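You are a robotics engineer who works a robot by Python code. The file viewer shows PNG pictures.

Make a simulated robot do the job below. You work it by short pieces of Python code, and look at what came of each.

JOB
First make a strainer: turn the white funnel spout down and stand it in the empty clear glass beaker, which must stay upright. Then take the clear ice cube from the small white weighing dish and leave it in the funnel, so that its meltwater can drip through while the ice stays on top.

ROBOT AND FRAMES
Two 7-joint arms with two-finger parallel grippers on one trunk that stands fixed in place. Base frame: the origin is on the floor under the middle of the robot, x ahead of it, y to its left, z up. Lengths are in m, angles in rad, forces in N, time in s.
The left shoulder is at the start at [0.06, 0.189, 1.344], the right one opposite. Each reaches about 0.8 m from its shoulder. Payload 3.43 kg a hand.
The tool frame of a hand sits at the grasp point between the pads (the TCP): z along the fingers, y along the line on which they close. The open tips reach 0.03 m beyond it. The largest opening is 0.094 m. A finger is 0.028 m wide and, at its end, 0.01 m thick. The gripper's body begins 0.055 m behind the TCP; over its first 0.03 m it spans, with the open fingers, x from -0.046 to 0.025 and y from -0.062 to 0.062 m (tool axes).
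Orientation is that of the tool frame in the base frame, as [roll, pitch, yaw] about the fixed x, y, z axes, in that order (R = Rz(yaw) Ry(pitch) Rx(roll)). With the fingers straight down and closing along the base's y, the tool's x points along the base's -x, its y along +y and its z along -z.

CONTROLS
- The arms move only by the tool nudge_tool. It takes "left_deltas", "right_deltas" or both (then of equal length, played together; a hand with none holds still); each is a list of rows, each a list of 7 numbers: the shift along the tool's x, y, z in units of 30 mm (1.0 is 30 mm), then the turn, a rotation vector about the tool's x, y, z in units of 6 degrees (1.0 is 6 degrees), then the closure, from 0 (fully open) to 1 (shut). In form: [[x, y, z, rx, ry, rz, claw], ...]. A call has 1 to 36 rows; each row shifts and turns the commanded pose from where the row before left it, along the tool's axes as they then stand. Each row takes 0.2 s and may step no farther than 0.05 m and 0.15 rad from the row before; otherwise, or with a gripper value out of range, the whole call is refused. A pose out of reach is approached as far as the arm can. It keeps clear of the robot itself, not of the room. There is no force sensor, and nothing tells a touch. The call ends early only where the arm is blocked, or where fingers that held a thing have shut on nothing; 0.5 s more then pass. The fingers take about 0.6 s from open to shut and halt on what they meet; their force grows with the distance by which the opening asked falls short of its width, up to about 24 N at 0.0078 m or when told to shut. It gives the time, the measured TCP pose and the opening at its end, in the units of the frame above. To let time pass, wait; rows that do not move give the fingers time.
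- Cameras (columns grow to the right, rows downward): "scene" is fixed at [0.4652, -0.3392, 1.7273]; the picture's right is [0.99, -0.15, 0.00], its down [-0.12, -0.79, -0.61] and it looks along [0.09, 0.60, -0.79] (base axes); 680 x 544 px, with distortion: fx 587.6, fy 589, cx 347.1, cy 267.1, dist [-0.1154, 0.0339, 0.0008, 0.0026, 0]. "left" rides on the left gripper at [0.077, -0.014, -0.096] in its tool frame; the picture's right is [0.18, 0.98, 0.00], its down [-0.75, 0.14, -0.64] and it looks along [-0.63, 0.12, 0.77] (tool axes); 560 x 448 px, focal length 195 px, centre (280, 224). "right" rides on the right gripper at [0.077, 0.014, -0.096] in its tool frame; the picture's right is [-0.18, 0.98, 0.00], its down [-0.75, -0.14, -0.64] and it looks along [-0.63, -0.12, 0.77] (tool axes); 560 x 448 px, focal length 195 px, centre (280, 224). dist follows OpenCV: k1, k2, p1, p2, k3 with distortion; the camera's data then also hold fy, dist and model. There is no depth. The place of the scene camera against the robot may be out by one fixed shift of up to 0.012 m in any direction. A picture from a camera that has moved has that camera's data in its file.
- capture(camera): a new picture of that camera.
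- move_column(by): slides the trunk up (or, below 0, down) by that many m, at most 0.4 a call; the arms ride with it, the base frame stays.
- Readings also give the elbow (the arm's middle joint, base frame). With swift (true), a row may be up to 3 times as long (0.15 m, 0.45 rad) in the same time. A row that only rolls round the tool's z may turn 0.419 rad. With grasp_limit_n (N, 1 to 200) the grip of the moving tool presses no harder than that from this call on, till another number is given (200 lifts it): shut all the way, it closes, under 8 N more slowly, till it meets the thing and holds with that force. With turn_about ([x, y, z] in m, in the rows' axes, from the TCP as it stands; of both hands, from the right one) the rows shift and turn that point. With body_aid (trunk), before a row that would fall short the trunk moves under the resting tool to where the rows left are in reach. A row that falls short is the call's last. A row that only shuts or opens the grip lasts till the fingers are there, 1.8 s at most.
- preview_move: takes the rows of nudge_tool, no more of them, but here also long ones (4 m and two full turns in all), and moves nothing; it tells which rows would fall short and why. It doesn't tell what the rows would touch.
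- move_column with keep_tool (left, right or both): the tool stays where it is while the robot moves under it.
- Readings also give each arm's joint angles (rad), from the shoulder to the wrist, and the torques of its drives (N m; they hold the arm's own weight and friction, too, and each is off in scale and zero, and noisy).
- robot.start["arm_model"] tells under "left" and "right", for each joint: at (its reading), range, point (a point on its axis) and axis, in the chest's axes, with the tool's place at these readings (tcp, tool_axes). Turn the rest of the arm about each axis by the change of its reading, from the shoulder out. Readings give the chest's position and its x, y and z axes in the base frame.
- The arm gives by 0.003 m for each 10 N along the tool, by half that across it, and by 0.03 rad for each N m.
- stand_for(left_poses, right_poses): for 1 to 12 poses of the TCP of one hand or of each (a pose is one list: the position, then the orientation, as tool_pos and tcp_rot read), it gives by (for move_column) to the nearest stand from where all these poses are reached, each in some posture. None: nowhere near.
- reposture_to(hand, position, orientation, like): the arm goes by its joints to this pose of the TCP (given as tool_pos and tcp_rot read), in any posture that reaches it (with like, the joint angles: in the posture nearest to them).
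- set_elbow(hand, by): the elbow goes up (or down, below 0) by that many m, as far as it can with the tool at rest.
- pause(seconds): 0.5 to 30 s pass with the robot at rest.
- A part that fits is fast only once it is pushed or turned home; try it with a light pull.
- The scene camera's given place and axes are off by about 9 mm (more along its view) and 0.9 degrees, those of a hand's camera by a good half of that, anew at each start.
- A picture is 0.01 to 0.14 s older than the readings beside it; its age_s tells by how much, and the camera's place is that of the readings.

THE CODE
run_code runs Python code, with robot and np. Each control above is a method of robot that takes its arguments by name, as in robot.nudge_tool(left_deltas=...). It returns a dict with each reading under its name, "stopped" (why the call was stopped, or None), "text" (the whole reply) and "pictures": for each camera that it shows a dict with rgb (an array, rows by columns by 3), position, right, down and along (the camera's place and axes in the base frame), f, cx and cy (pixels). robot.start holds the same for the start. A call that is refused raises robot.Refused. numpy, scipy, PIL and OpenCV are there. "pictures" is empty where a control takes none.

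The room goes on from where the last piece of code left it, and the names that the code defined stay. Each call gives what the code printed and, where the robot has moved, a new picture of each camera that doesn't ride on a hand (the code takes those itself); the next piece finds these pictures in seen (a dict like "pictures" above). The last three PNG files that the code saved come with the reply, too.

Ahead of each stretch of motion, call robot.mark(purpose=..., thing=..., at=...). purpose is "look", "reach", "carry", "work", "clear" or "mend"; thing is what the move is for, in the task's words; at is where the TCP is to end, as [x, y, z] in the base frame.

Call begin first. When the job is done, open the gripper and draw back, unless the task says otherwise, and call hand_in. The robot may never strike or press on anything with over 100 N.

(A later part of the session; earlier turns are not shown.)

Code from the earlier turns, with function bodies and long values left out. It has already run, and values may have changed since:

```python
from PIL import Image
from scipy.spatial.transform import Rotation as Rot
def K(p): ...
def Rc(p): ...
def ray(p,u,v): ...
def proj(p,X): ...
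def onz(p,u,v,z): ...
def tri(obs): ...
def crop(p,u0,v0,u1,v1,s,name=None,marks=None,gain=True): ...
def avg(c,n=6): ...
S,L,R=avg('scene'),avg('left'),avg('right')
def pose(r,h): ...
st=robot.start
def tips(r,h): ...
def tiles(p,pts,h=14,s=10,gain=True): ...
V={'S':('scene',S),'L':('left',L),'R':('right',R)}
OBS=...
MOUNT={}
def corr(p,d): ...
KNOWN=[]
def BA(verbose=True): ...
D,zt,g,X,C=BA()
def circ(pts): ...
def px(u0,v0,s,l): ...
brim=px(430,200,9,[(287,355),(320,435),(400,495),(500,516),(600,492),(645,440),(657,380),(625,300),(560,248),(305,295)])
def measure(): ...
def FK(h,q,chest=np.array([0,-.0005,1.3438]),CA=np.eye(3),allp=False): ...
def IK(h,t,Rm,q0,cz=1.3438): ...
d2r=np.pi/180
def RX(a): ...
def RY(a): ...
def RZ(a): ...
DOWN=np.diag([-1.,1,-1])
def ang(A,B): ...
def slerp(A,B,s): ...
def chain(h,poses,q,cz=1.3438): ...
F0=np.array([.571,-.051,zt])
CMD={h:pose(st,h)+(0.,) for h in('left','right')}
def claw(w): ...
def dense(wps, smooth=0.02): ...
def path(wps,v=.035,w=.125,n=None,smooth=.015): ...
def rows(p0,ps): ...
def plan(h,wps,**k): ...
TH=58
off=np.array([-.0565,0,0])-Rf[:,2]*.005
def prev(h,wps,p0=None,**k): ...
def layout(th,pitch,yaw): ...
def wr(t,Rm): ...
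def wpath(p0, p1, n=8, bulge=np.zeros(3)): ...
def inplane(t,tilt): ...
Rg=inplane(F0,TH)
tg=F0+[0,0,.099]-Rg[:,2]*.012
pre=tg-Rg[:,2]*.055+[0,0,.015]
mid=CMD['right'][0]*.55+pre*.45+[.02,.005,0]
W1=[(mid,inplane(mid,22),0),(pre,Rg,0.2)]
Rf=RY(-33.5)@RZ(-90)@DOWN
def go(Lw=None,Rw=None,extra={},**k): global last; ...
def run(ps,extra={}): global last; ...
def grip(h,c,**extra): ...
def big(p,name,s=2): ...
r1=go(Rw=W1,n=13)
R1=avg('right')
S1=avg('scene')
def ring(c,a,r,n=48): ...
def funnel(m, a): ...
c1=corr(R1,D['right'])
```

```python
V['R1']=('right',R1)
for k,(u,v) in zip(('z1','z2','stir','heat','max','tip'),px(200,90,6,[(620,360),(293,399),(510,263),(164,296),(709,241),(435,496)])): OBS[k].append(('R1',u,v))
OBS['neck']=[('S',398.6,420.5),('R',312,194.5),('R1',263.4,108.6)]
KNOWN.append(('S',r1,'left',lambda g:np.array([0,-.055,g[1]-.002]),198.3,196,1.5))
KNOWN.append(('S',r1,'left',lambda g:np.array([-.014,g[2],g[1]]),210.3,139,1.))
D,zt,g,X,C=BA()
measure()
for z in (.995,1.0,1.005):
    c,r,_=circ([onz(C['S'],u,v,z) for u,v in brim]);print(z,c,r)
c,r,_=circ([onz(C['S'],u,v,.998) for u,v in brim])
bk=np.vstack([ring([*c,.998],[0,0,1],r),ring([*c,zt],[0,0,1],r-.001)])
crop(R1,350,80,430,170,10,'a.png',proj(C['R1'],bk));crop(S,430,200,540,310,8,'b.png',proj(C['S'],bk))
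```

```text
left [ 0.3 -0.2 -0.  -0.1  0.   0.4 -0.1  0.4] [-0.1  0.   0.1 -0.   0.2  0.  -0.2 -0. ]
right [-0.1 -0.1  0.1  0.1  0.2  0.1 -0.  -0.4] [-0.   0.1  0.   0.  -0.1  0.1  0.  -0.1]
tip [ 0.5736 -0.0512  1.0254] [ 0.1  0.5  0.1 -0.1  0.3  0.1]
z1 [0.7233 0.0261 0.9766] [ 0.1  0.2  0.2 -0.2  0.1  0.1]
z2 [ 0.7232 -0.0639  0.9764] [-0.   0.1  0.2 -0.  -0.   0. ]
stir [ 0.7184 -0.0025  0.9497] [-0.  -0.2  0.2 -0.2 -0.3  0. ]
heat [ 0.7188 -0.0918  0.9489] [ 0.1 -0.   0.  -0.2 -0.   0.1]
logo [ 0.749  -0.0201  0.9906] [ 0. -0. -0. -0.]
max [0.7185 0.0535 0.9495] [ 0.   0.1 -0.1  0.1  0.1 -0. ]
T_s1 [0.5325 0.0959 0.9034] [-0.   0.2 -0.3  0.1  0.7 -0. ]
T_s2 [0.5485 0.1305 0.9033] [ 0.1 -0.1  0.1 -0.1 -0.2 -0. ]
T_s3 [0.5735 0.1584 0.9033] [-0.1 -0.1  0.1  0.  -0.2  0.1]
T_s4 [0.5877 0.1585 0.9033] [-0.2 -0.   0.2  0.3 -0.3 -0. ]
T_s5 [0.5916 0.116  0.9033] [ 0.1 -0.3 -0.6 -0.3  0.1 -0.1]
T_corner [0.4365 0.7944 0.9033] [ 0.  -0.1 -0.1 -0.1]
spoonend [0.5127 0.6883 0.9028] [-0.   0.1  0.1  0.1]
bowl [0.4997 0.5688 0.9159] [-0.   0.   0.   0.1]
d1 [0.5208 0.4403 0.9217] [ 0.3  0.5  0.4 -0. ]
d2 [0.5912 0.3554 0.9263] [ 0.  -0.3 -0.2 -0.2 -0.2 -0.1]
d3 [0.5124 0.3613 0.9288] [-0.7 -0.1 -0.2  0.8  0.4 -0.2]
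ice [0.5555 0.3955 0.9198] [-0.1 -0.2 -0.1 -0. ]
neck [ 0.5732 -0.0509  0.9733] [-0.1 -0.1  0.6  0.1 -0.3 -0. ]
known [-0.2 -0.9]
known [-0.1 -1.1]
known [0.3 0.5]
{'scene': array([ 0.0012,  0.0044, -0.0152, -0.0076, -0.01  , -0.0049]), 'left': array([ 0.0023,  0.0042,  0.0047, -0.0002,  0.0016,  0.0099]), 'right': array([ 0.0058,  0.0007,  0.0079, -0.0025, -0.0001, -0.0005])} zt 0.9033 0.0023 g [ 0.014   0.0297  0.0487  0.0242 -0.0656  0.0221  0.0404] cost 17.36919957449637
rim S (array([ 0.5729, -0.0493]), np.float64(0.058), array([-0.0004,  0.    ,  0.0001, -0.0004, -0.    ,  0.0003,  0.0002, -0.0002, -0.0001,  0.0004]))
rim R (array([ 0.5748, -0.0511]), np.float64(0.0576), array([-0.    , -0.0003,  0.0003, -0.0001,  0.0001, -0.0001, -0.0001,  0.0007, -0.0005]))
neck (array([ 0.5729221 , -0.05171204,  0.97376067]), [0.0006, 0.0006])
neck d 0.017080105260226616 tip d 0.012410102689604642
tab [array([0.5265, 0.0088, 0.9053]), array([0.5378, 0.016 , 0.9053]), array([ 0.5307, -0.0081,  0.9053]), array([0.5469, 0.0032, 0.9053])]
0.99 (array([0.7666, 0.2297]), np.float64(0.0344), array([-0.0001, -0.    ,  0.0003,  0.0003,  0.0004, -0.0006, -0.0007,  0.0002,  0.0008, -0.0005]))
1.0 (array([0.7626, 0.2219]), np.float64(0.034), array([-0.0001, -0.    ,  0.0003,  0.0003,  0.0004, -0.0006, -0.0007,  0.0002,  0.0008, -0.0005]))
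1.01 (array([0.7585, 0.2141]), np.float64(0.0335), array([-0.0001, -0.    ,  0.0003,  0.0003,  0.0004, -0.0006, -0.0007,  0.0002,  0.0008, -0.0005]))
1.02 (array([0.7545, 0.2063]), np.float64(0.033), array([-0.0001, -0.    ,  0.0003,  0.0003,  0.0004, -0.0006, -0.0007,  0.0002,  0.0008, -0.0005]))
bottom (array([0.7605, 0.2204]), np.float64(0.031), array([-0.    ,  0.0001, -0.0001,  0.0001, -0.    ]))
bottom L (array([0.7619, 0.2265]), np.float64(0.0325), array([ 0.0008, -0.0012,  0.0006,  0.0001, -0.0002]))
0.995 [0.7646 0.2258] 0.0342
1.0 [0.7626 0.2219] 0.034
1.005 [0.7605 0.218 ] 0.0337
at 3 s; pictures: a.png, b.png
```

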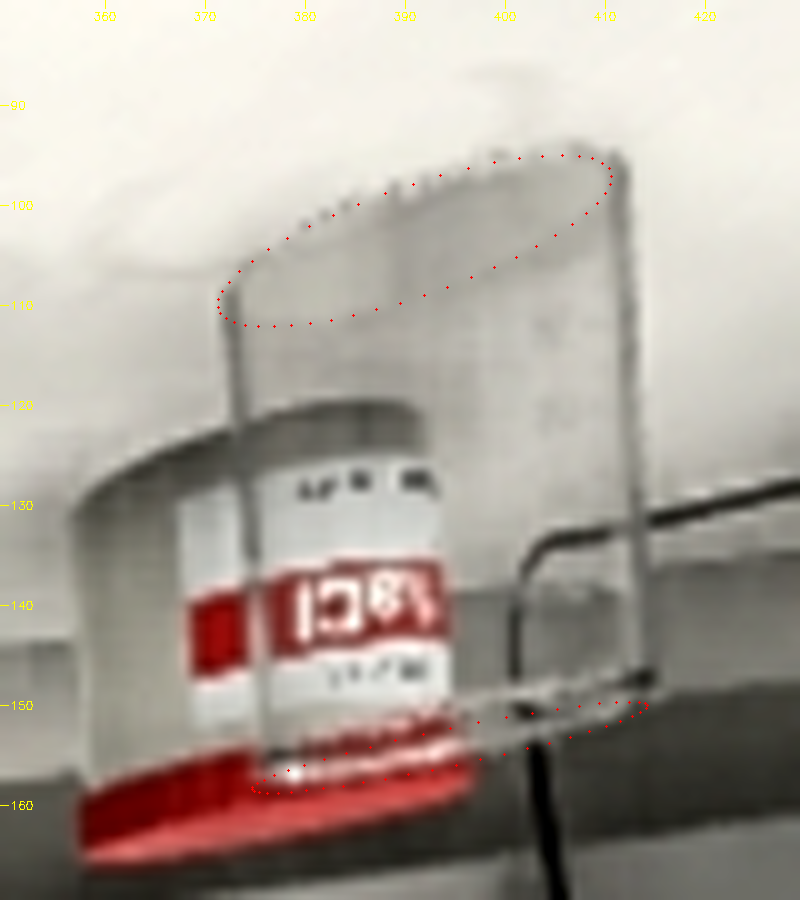

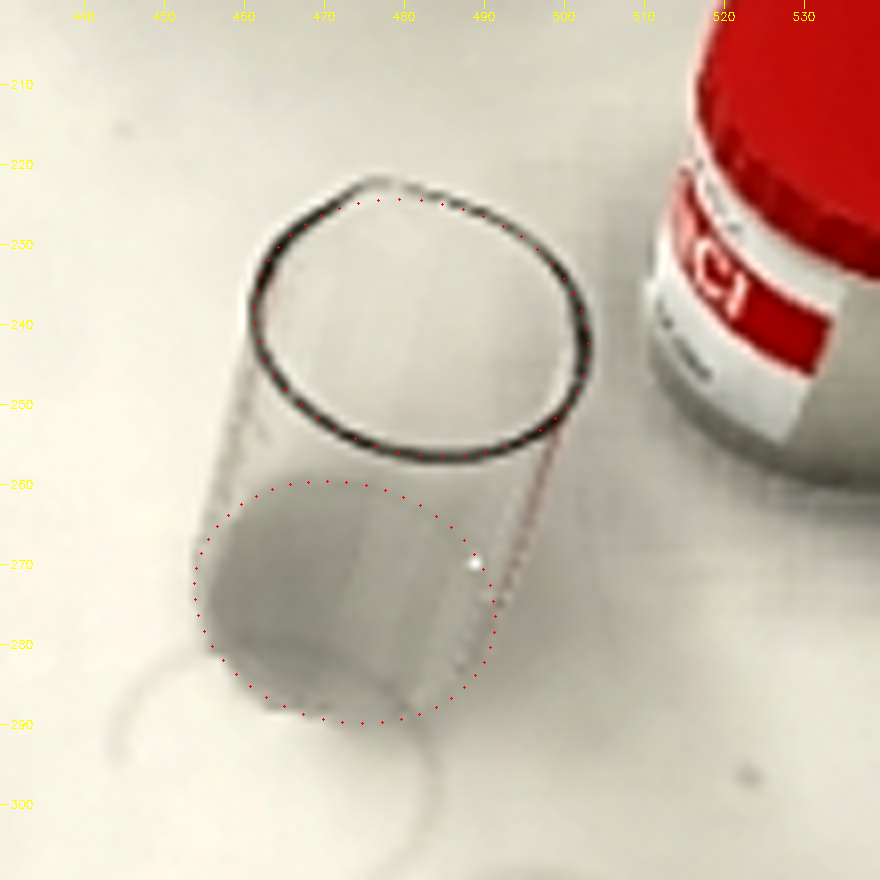

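```python
F0=np.array([.5735,-.051,.9025]);B0=np.array([.7645,.2257,.995])
tg=np.array([.5735,-.051,.999])-Rg[:,2]*.009
robot.mark(purpose='reach',thing='white funnel',at=tg.tolist())
p=path([CMD['right'],(tg,Rg,claw(.04))],v=.02)
r2=run({'right':p+[p[-1],(tg,Rg,1.)]})
R2=avg('right');crop(R2,100,0,460,300,3,'a.png',proj(corr(R2,D['right']),funnel(F0,[0,0,1])))
```

```text
t: 5.4
left_tool_pos: [0.3494, 0.2234, 1.2492]
left_tcp_rot: [3.141, -0.002, -3.141]
left_width: 0.0942
left_joint angles: [0.115, 0.106, 0.173, 2.19, 0.0, 0.674, -0.115]
left_joint torques: [-0.1, -6.6, -6.73, -4.53, 0.14, -0.1, -0.05]
left_elbow: [0.1536, 0.198, 1.6448]
right_tool_pos: [0.5659, -0.0538, 1.0049]
right_tcp_rot: [3.137, 1.017, -2.885]
right_width: 0.0166
right_joint angles: [-0.262, 1.005, 0.646, 1.405, 0.002, -0.93, 0.002]
right_joint torques: [-0.04, -12.24, -6.61, -1.37, 0.0, -0.78, 0.03]
right_elbow: [0.3382, -0.1124, 1.3851]
right joints allow a turn about the tool's z of: [2.967, -2.967]
trunk travel left (down, up): [-0.916, 0.074]
chest position: [0.0025, -0.001, 1.3437]
chest axes: [[1.0, 0.0, -0.0015], [0.0, 1.0, -0.0005], [0.0015, 0.0005, 1.0]]
right err [-0.0002 -0.0008  0.0011] 0.33
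at 5 s; pictures: scene, a.png
```

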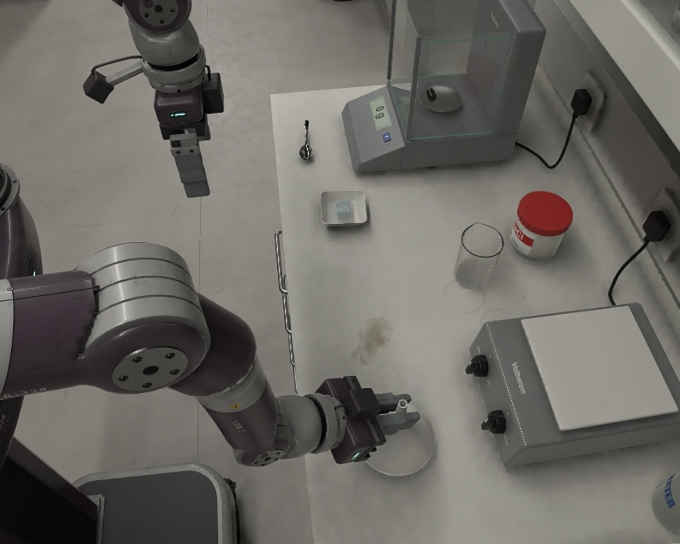

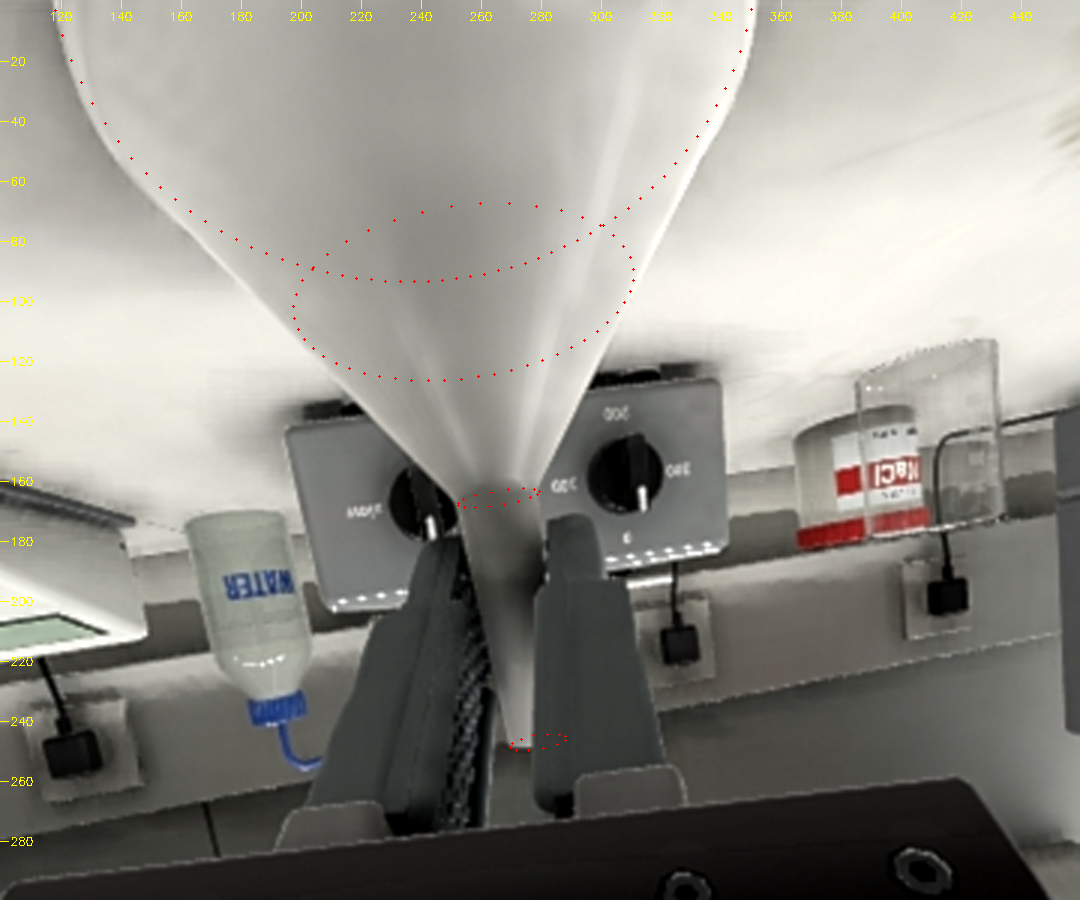

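```python
t2,Rr2=pose(r2,'right');m_r=Rr2.T@(F0-t2);a_r=Rr2.T@[0,0,1.]
th=np.array([.63,-.02,1.15]);Rh,mouth,Q=layout(th,35,27)
Rl=Q@Rf;tl=mouth+Q@off;prel=tl-Rl[:,2]*.06
Rw=[(tg+[0,0,.055],Rg,1.),(th,Rh,1.)];Lw=[(prel,Rl,claw(.045))]
pR=path([CMD['right']]+Rw,w=.115,smooth=.012);pL=path([CMD['left']]+Lw,n=len(pR));print(len(pR))
def hand(h,t,Rm,c):
    w=(1-c)*.047;pts=[[x,s*(w+y),z] for x in(-.014,0,.014) for s in(-1,1) for z in np.linspace(-.055,.03,12) for y in(0,.011 if z>.008 else .02)]
    pts+=[[x,y,z] for x in(-.046,-.01,.025) for y in np.linspace(-.062,.062,7) for z in(-.055,-.085,-.12)]
    pts+=[[.05*np.cos(a),.05*np.sin(a),z] for a in np.arange(8)*np.pi/4 for z in(-.15,-.2,-.25)]
    pts+=[MOUNT[h]['position']+[x,y,z] for x in(-.015,.035) for y in(-.025,.025) for z in(-.035,.015)]
    return t+np.array(pts)@Rm.T
from scipy.spatial.distance import cdist
for a,b in zip(pR,pL):
    f=funnel(a[0]+a[1]@m_r,a[1]@a_r);hl=hand('left',*b);hr=hand('right',*a)
    print(f[:,2].min().round(3),f[:,0].max().round(3),cdist(f,hl).min().round(3),cdist(hr,hl).min().round(3),hr[:,2].min().round(3))
print(robot.preview_move(left_deltas=rows(CMD['left'],pL),right_deltas=rows(CMD['right'],pR))['text'])
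```

```text
20
0.915 0.631 0.342 0.229 0.965
0.942 0.631 0.321 0.211 0.993
0.956 0.629 0.305 0.201 1.015
0.956 0.626 0.295 0.196 1.025
0.958 0.623 0.286 0.188 1.036
0.962 0.621 0.264 0.179 1.048
0.967 0.619 0.243 0.171 1.053
0.973 0.618 0.222 0.166 1.058
0.981 0.617 0.201 0.156 1.064
0.99 0.618 0.181 0.139 1.071
1.0 0.622 0.161 0.122 1.077
1.012 0.626 0.142 0.107 1.084
1.025 0.63 0.123 0.095 1.091
1.039 0.634 0.106 0.085 1.098
1.054 0.637 0.089 0.078 1.095
1.07 0.641 0.074 0.073 1.094
1.086 0.644 0.061 0.07 1.093
1.102 0.647 0.05 0.07 1.093
1.112 0.649 0.043 0.069 1.093
1.118 0.651 0.04 0.068 1.093
every row is in reach
at 5 s; pictures: scene
```

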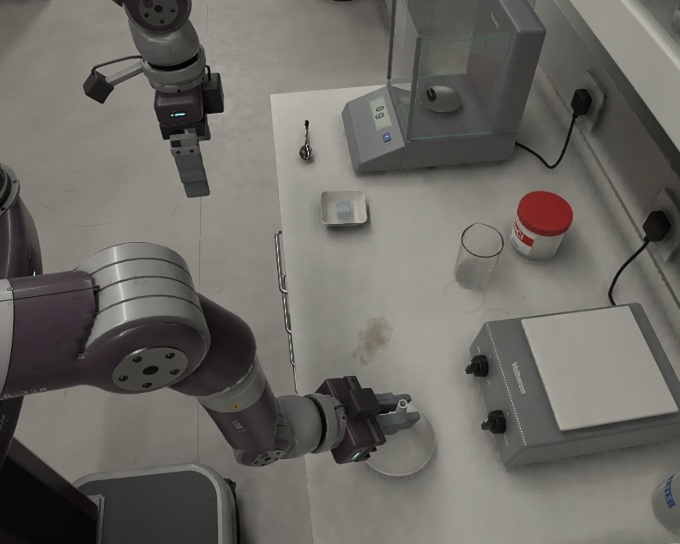

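```python
robot.mark(purpose='carry',thing='white funnel',at=th.tolist())
r3=run({'left':pL,'right':pR})
R3,L3,S3=avg('right'),avg('left'),avg('scene')
t3,Rr3=pose(r3,'right');m3=t3+Rr3@m_r;a3=Rr3@a_r;f=funnel(m3,a3)
crop(R3,0,0,560,300,2,'a.png',proj(corr(R3,D['right']),f))
crop(L3,120,40,460,300,4,'b.png',proj(corr(L3,D['left']),f))
crop(S3,280,170,520,370,5,'c.png',proj(corr(S3,D['scene']),f))
```

```text
t: 9.2
left_tool_pos: [0.4792, 0.1071, 1.2368]
left_tcp_rot: [-2.759, 0.77, 3.087]
left_width: 0.052
left_joint angles: [0.007, -0.26, 1.131, 1.648, 1.848, 0.442, -1.923]
left_joint torques: [-0.09, -7.37, -10.2, -4.71, 0.36, 0.42, 0.02]
left_elbow: [0.1636, 0.1901, 1.5721]
right_tool_pos: [0.6154, -0.027, 1.1322]
right_tcp_rot: [2.055, -0.134, 2.527]
right_width: 0.0
right_joint angles: [-0.014, 1.047, 0.155, 1.435, -1.325, -0.887, 2.276]
right_joint torques: [-0.03, -13.45, -8.47, -3.61, 0.59, -0.7, 0.05]
right_elbow: [0.358, -0.185, 1.4519]
left joints allow a turn about the tool's z of: [1.047, -5.411]
right joints allow a turn about the tool's z of: [0.698, -5.76]
trunk travel left (down, up): [-0.916, 0.074]
chest position: [0.0018, -0.0002, 1.3449]
chest axes: [[1.0, 0.0, -0.0017], [0.0, 1.0, -0.0001], [0.0017, 0.0001, 1.0]]
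stopped in row 16 (right hand): the held thing left the tool; the commanded pose is now the measured one
left err [-0.0311  0.027   0.003 ] 12.22
right err [-0.0146 -0.007  -0.0178] 23.29
at 10 s; pictures: scene, a.png, b.png, c.png
```

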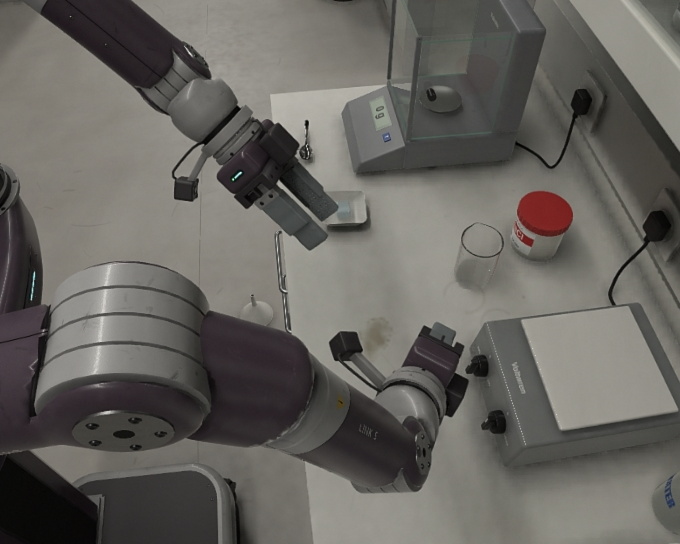

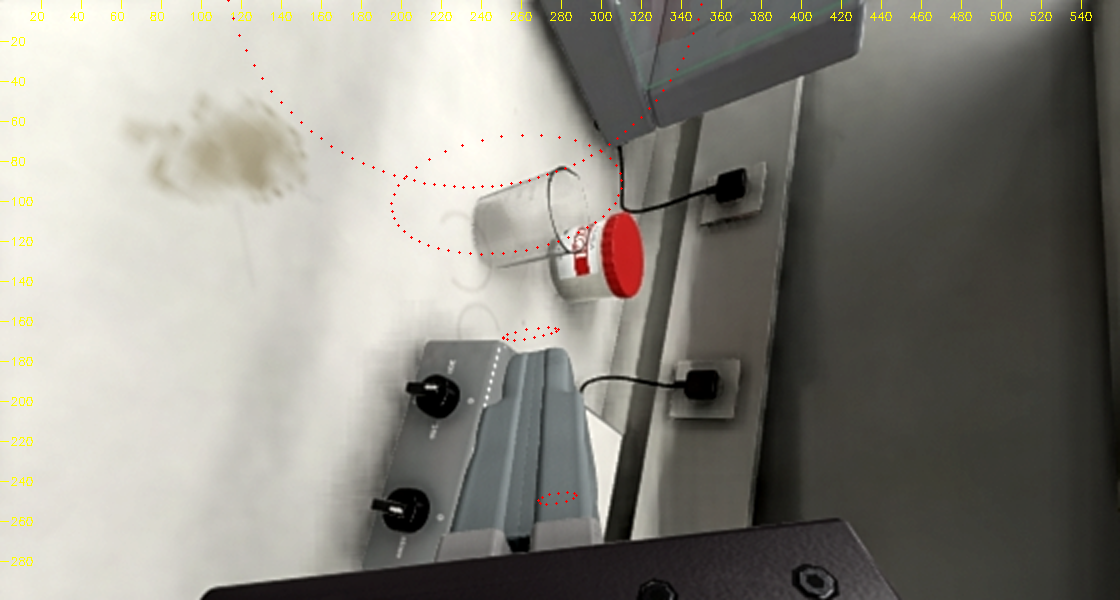

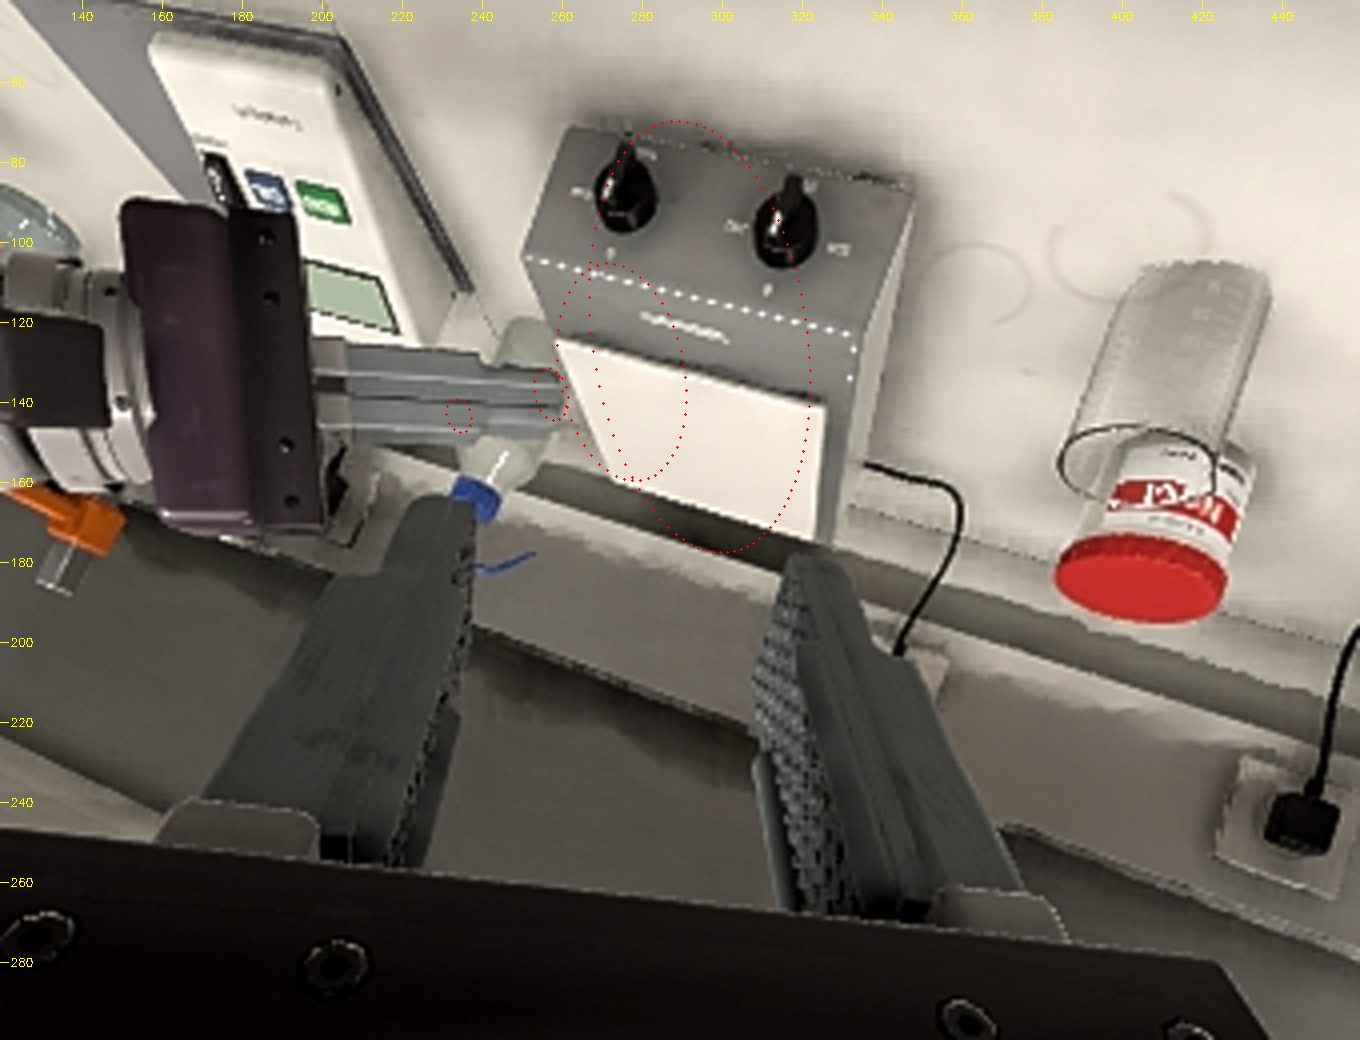

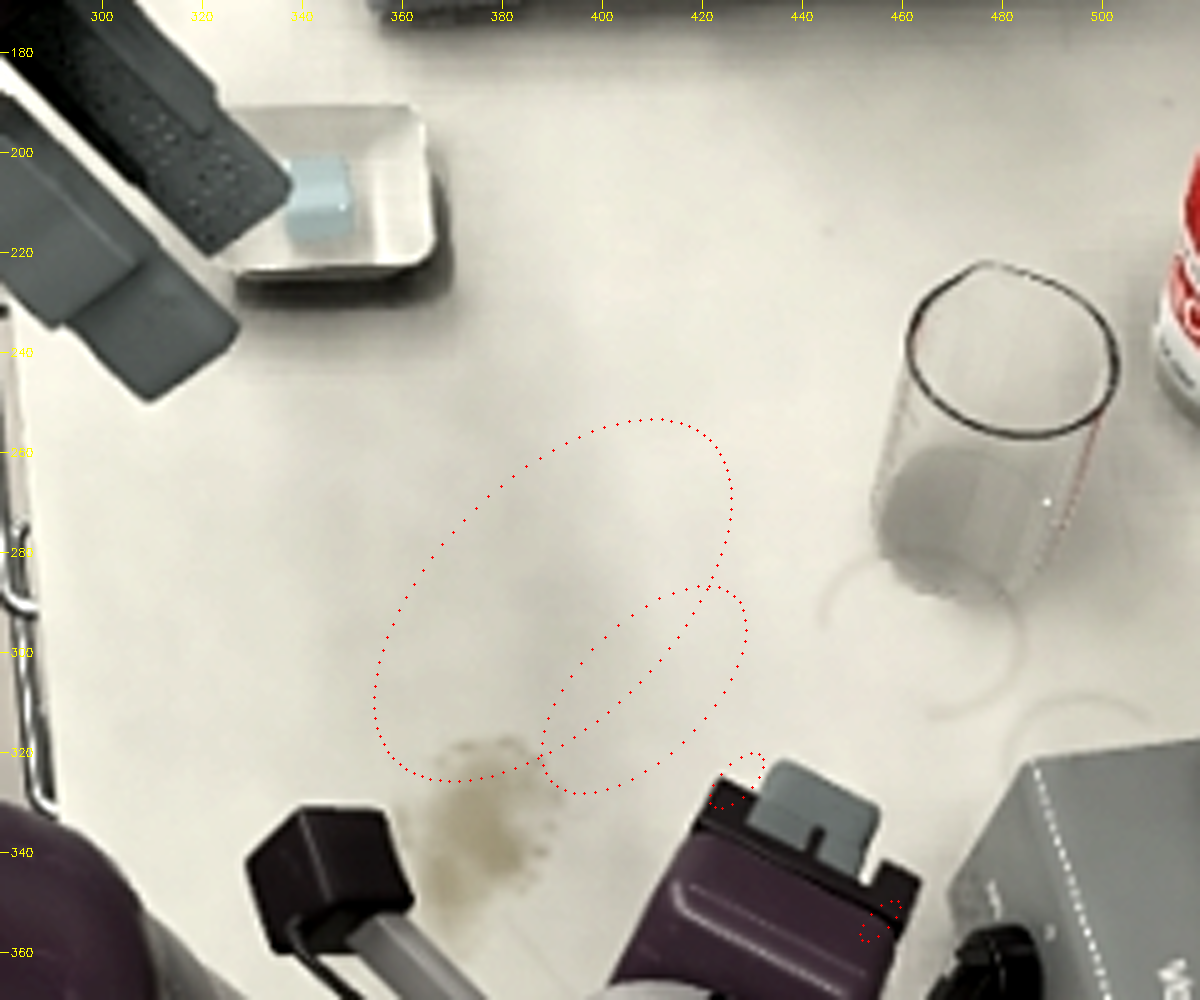

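```python
for h in('left','right'): CMD[h]=pose(r3,h)+(claw(r3[h+'_width']),)
crop(S3,220,275,300,345,12,'a.png');big(L3,'b.png');big(S3,'c.png')
print(onz(C['S'],256,313,0),onz(C['S'],252.5,295,.1235))
```

```text
[0.29061182 0.79158504 0.        ] [0.29457767 0.78301158 0.1235    ]
at 10 s; pictures: a.png, b.png, c.png
```

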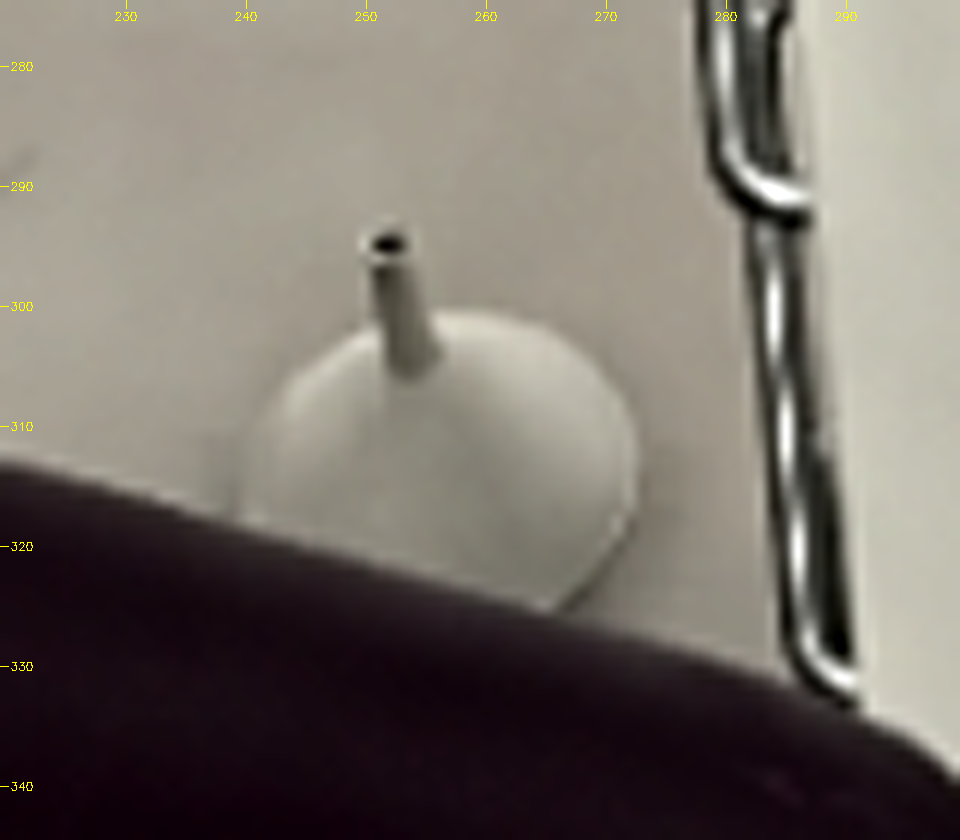

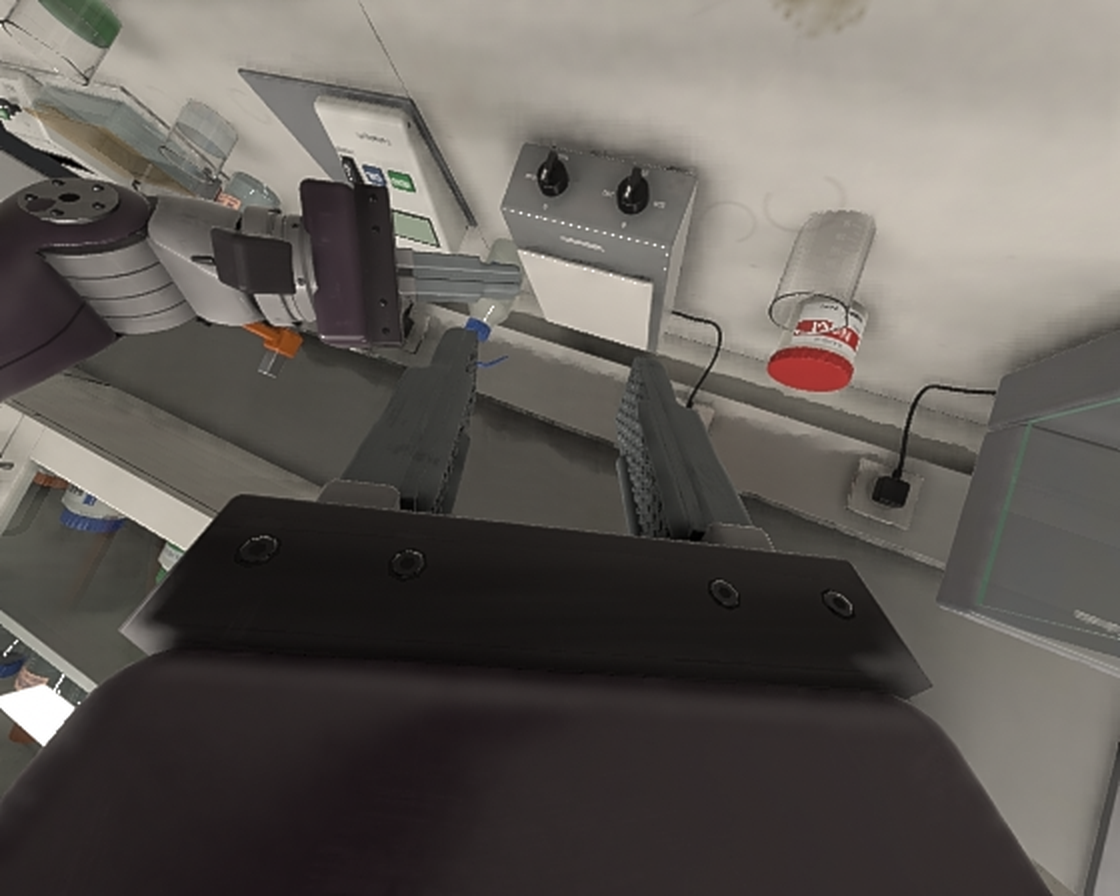

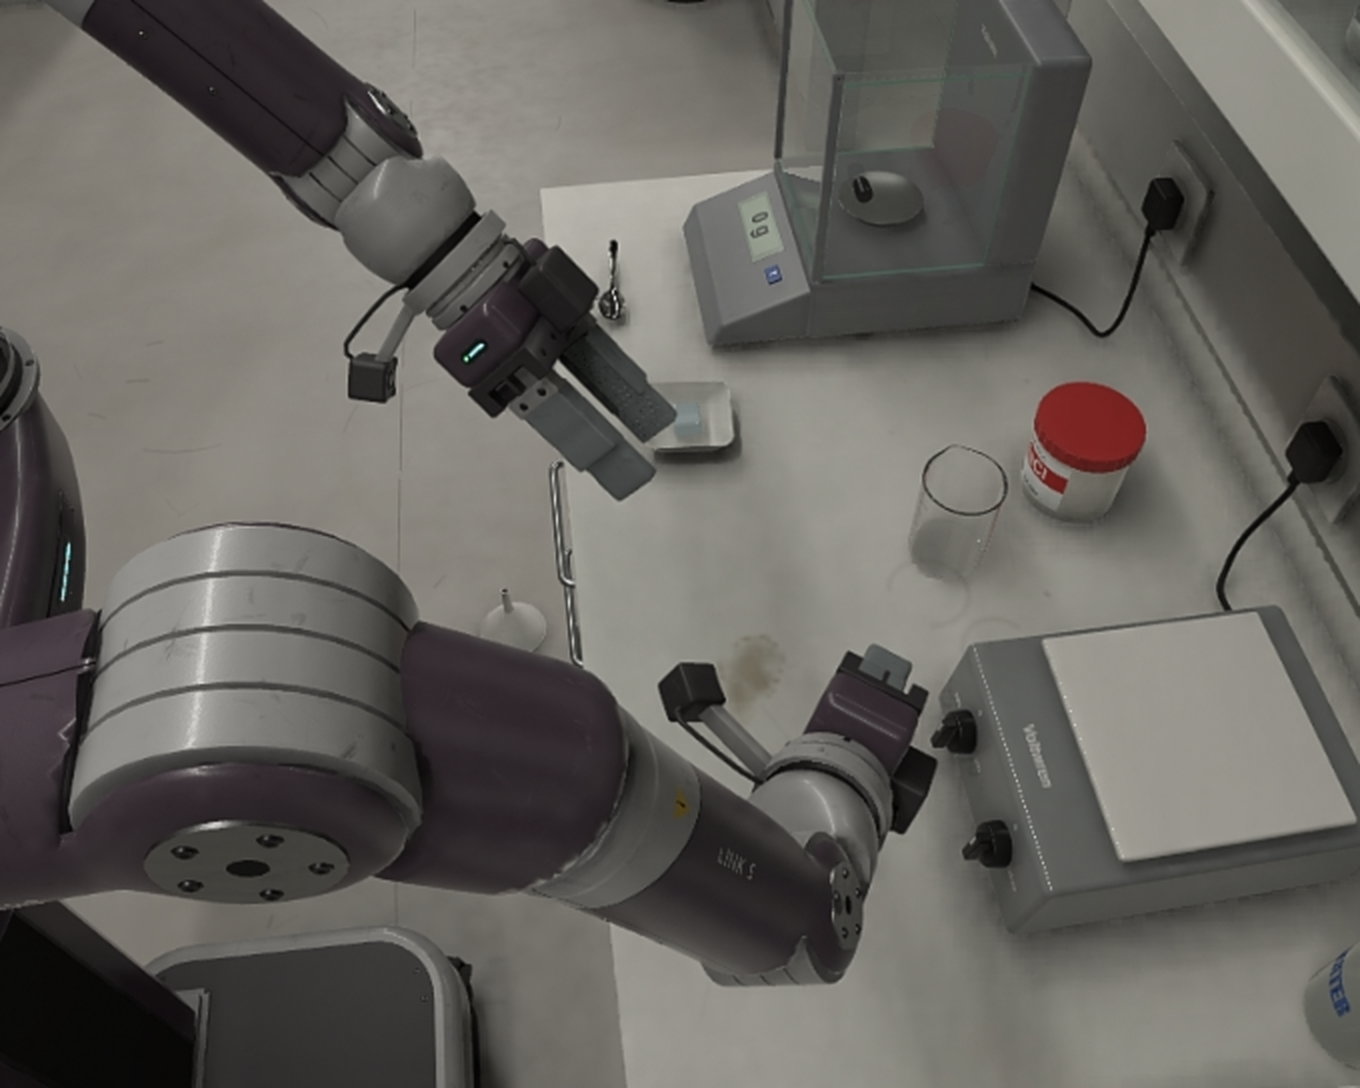

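```python
a=crop(R2,225,140,315,270,7);b=crop(R3,225,140,315,270,7);Image.fromarray(np.hstack([a,b])).save('a.png')
print('edge',[onz(C['S'],u,v,zt).round(3) for u,v in[(270,94),(285,280),(313,540)]],[onz(C['R'],u,v,zt).round(3) for u,v in[(0,182),(208,142),(550,72)]])
print('handle',tri([(C['S'],277,232),(C['L'],372,141),(C['R'],538,46)]),tri([(C['S'],280,289),(C['L'],319,133),(C['R'],459,64)]))
print('base',tri([(C['L'],272,33),(C['R'],334,8)]),tri([(C['L'],272,33),(C['R'],334,8),(C['S'],218,472)]),tri([(C['L'],196,18),(C['R'],256,27)]))
print('stool',tri([(C['L'],210,86),(C['R'],274,90)]),tri([(C['L'],250,118),(C['R'],317,104)]))
print('cab floor',onz(C['L'],271,104,0),onz(C['L'],364,122,0))
print('other table',[onz(C['L'],468,226,z).round(2) for z in(.75,.9)])
print('tip',onz(C['S'],251.8,294.8,.1225),'rim',circ([onz(C['S'],u,v,.001) for u,v in px(220,275,12,[(240,490),(290,380),(470,310),(570,345),(640,460),(620,545),(555,610)])]))
print('mouth dir at loss',-a3)
d=np.abs(S3['rgb'].astype(int)-S1['rgb']).sum(2);Image.fromarray(np.clip(d*4,0,255).astype(np.uint8)).save('b.png')
```

```text
edge [array([0.438, 0.794, 0.903]), array([0.435, 0.258, 0.903]), array([ 0.438, -0.175,  0.903])] [array([ 0.435, -0.826,  0.903]), array([ 0.44 , -0.263,  0.903]), array([0.438, 0.398, 0.903])]
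handle (array([0.41850333, 0.53340158, 0.71538995]), [0.0013, 0.0031, 0.0021]) (array([0.41852928, 0.35804708, 0.73006754]), [0.0048, 0.001, 0.0056])
base (array([0.19987956, 0.17149936, 0.14065544]), [0.0084, 0.0084]) (array([0.19977547, 0.16735754, 0.21075644]), [0.0063, 0.018, 0.0131]) (array([ 0.20005123, -0.16710259,  0.09999782]), [0.0016, 0.0016])
stool (array([ 0.45209345, -0.13858808,  0.0221868 ]), [0.0003, 0.0003]) (array([0.56378858, 0.09326056, 0.04552096]), [0.0027, 0.0027])
cab floor [0.48022081 0.20579447 0.        ] [0.47317852 0.79324307 0.        ]
other table [array([0.65, 1.05, 0.75]), array([0.55, 0.84, 0.9 ])]
tip [0.29217149 0.78484985 0.1225    ] rim (array([0.2909, 0.7851]), np.float64(0.0587), array([-0.0001,  0.0001,  0.0005, -0.0007,  0.    ,  0.0005, -0.0003]))
mouth dir at loss [-0.44787246  0.88443253 -0.13110818]
at 10 s; pictures: a.png, b.png
```

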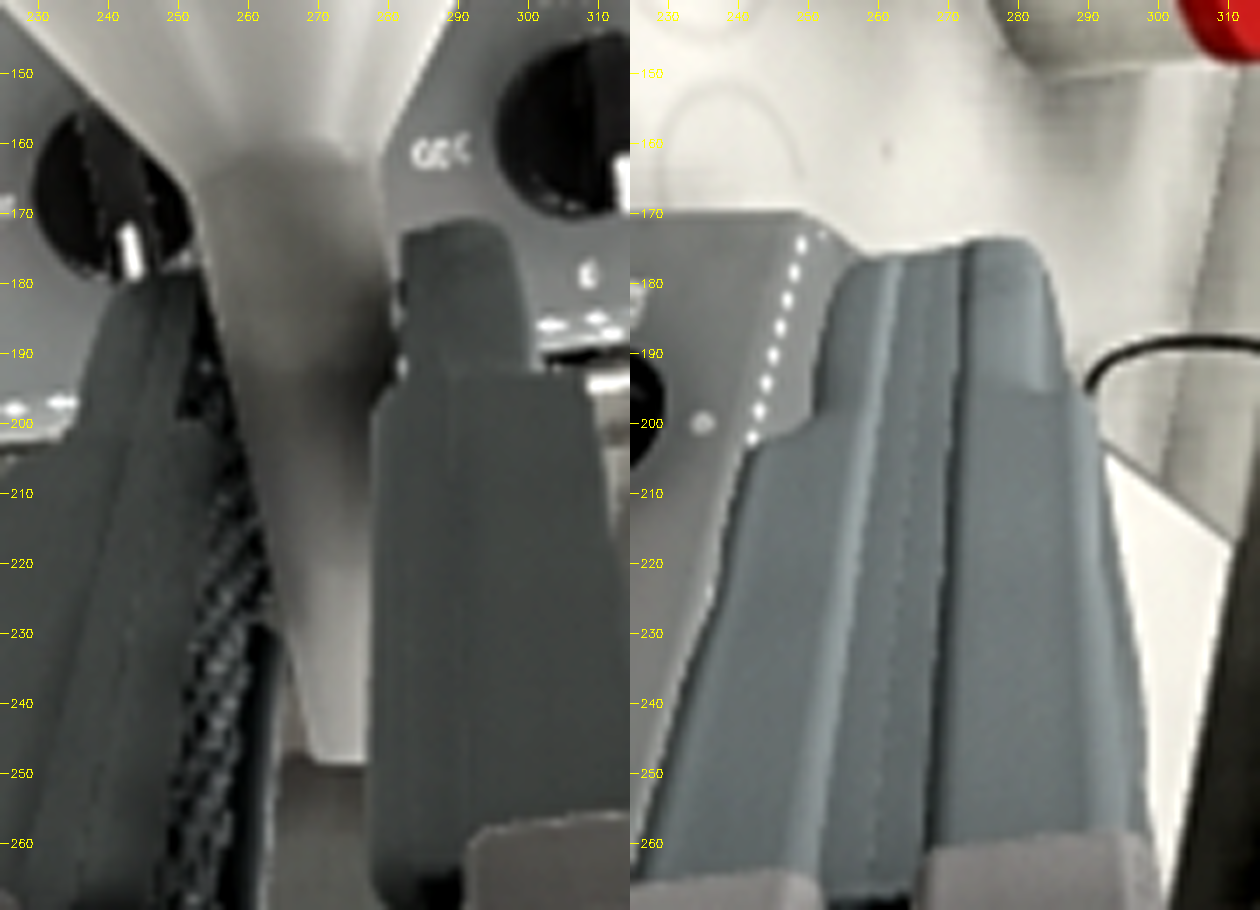

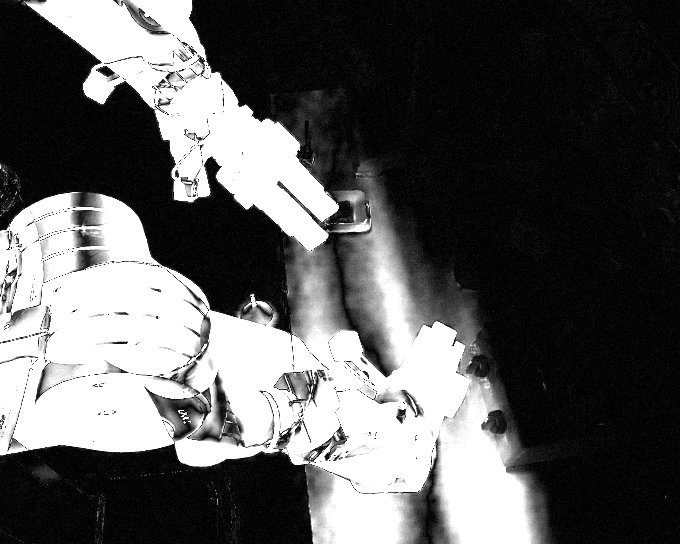

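```python
FF=np.array([.2917,.785,0.])
def eul(Rm): return Rot.from_matrix(Rm).as_euler('xyz').tolist()
for tilt in (20,25,30,35):
    Rq=inplane(FF,tilt);tq=FF+[0,0,.084]-Rq[:,2]*.03
    print(tilt,robot.stand_for(left_poses=[tq.tolist()+eul(Rq)])['text'],IK('left',tq,Rq,np.array([1.2,1.4,.2,.4,0,.8,0]),1.3438-.916))
Rq=inplane(FF,30);tq=FF+[0,0,.084]-Rq[:,2]*.03
up=tq-Rq[:,2]*.05+[0,0,.916+.03];print(up)
midL=np.array([.44,.45,1.21])
Lw=[(midL,slerp(CMD['left'][1],Rq,.5),claw(.06)),(up,Rq,claw(.07))]
Rw=[(np.array([.47,-.2,1.24]),CMD['right'][1],claw(.03)),(np.array([.32,-.37,1.30]),CMD['right'][1],claw(.06))]
chain('left',[w[:2] for w in Lw],np.array(r3['left_joint angles']));chain('right',[w[:2] for w in Rw],np.array(r3['right_joint angles']))
prev('left',Lw);prev('right',Rw)
print(hand('left',*Lw[-1]).max(0),hand('right',*Rw[-1]).max(0),hand('right',*Rw[-1]).min(0))
```

```text
20 by: None (array([ 1.18346091,  1.35232902,  0.31247081,  0.44404146, -0.08370583,  0.68972765,  0.20886038]), np.float64(4.9889058623227484e-05))
25 by: None (array([ 1.17812697,  1.22299781,  0.46719501,  0.51531483, -0.13930513,  0.50927038,  0.26574238]), np.float64(9.958366487531542e-05))
30 by: None (array([ 1.17266067,  1.12538228,  0.6325751 ,  0.50502782, -0.23014102,  0.37035398,  0.35731519]), np.float64(0.0001579626892148662))
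35 by: None (array([ 1.16711249,  1.04818897,  0.88521671,  0.31541546, -0.33133738,  0.30493818,  0.4562527 ]), np.float64(0.00023191406779419124))
[0.28243842 0.74608698 1.09928203]
left [0.44 0.45 1.21] 48 [ 0.73  0.16  0.7   1.68  1.48  0.28 -1.53] 0.0 0.09
left [0.282 0.746 1.099] 48 [ 1.16  1.07  0.03  1.33 -0.44  0.21  0.58] 0.003 1.19
right [ 0.47 -0.2   1.24] 0 [ 0.49  0.55  0.22  1.97 -1.72 -1.11  2.17] 0.0 0.08
right [ 0.32 -0.37  1.3 ] 0 [ 1.12  0.48  0.12  1.94 -2.29 -1.47  2.23] 0.0 0.07
left 23 every row is in reach
right 16 every row is in reach
[0.34561014 0.78312506 1.34078838] [ 0.36008753 -0.32643337  1.45918826] [ 0.1635853  -0.59097755  1.2483281 ]
at 10 s; pictures: scene
```

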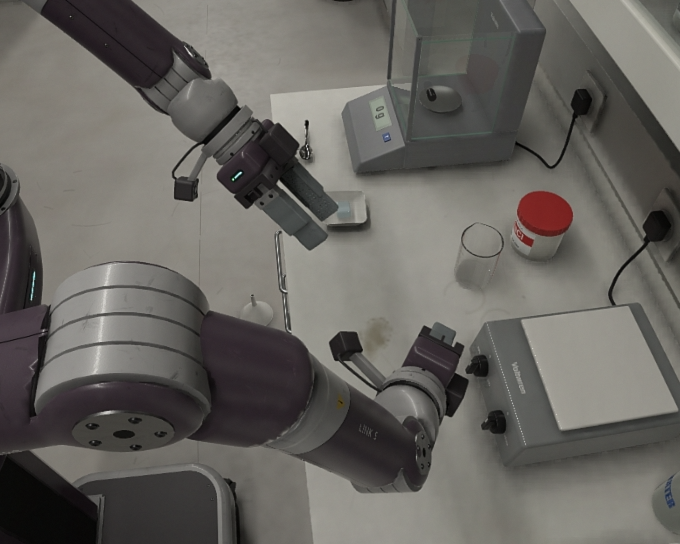

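```python
def inplaneL(t,tilt): return RZ(np.arctan2(t[1]-.1885,t[0]-.06)/d2r)@RY(-tilt)@DOWN
for tilt in (22,26,35,45):
    Rq=inplaneL(FF,tilt);tq=FF+[0,0,.080]-Rq[:,2]*.03
    print(tilt,[(dz,robot.stand_for(left_poses=[(tq+[0,0,dz]).tolist()+eul(Rq)])['text']) for dz in(0,.03,.06,.12,.3,.6)])
    up=tq-Rq[:,2]*.05+[0,0,.916+.03]
    Lw=[(midL,slerp(CMD['left'][1],Rq,.5),claw(.06)),(up,Rq,claw(.07))]
    prev('left',Lw+[(tq+[0,0,.915],Rq,0)])
```

```text
22 [(0, 'by: None'), (0.03, 'by: None'), (0.06, 'by: None'), (0.12, 'by: None'), (0.3, 'by: -0.7'), (0.6, 'by: -0.4')]
left 25 every row is in reach
26 [(0, 'by: None'), (0.03, 'by: None'), (0.06, 'by: None'), (0.12, 'by: -0.8'), (0.3, 'by: -0.7'), (0.6, 'by: -0.4')]
left 25 every row is in reach
35 [(0, 'by: None'), (0.03, 'by: -0.8'), (0.06, 'by: -0.8'), (0.12, 'by: -0.8'), (0.3, 'by: -0.7'), (0.6, 'by: -0.4')]
left 25 every row is in reach
45 [(0, 'by: -0.8'), (0.03, 'by: -0.8'), (0.06, 'by: -0.8'), (0.12, 'by: -0.8'), (0.3, 'by: -0.8'), (0.6, 'by: -0.5')]
left 25 every row is in reach
at 10 s; pictures: scene
```

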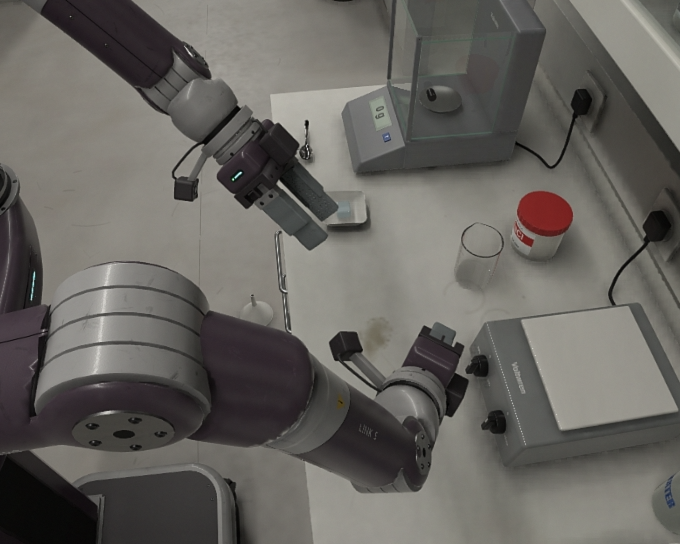

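```python
Rq=inplaneL(FF,27);tq=FF+[0,0,.082]-Rq[:,2]*.03
up=tq-Rq[:,2]*.05+[0,0,.9+.035]
Lw=[(midL,slerp(CMD['left'][1],Rq,.5),claw(.06)),(up,Rq,claw(.06))]
prev('left',Lw+[(tq+[0,0,.9],Rq,0)])
robot.mark(purpose='mend',thing='white funnel',at=tq.tolist())
r4=go(Lw,Rw,smooth=.05)
L4,R4,S4=avg('left'),avg('right'),avg('scene');big(L4,'a.png');big(R4,'b.png');crop(S4,220,275,300,345,12,'c.png')
```

```text
left 25 every row is in reach
t: 14.9
left_tool_pos: [0.2771, 0.7526, 1.0889]
left_tcp_rot: [3.14, 0.472, -1.941]
left_width: 0.061
left_joint angles: [1.206, 1.185, -0.091, 1.319, 0.003, 0.255, -0.007]
left_joint torques: [-0.01, -18.37, -10.42, -4.95, 0.18, -0.69, -0.03]
left_elbow: [0.1673, 0.4735, 1.4493]
right_tool_pos: [0.3193, -0.3704, 1.3009]
right_tcp_rot: [2.062, -0.133, 2.521]
right_width: 0.0602
right_joint angles: [1.121, 0.436, 0.206, 1.888, -2.295, -1.463, 2.227]
right_joint torques: [-0.16, -9.27, -6.46, -2.76, 0.73, -0.82, 0.07]
right_elbow: [0.1439, -0.3606, 1.5975]
left joints allow a turn about the tool's z of: [2.967, -2.967]
right joints allow a turn about the tool's z of: [0.698, -5.236]
trunk travel left (down, up): [-0.916, 0.074]
chest position: [0.0011, 0.0001, 1.3475]
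chest axes: [[1.0, 0.0, -0.0009], [0.0, 1.0, -0.0002], [0.0009, 0.0002, 1.0]]
left err [-0.0014  0.0015  0.0006] 0.11
right err [-0.0007 -0.0004  0.0009] 0.5
at 15 s; pictures: scene, a.png, b.png, c.png
```

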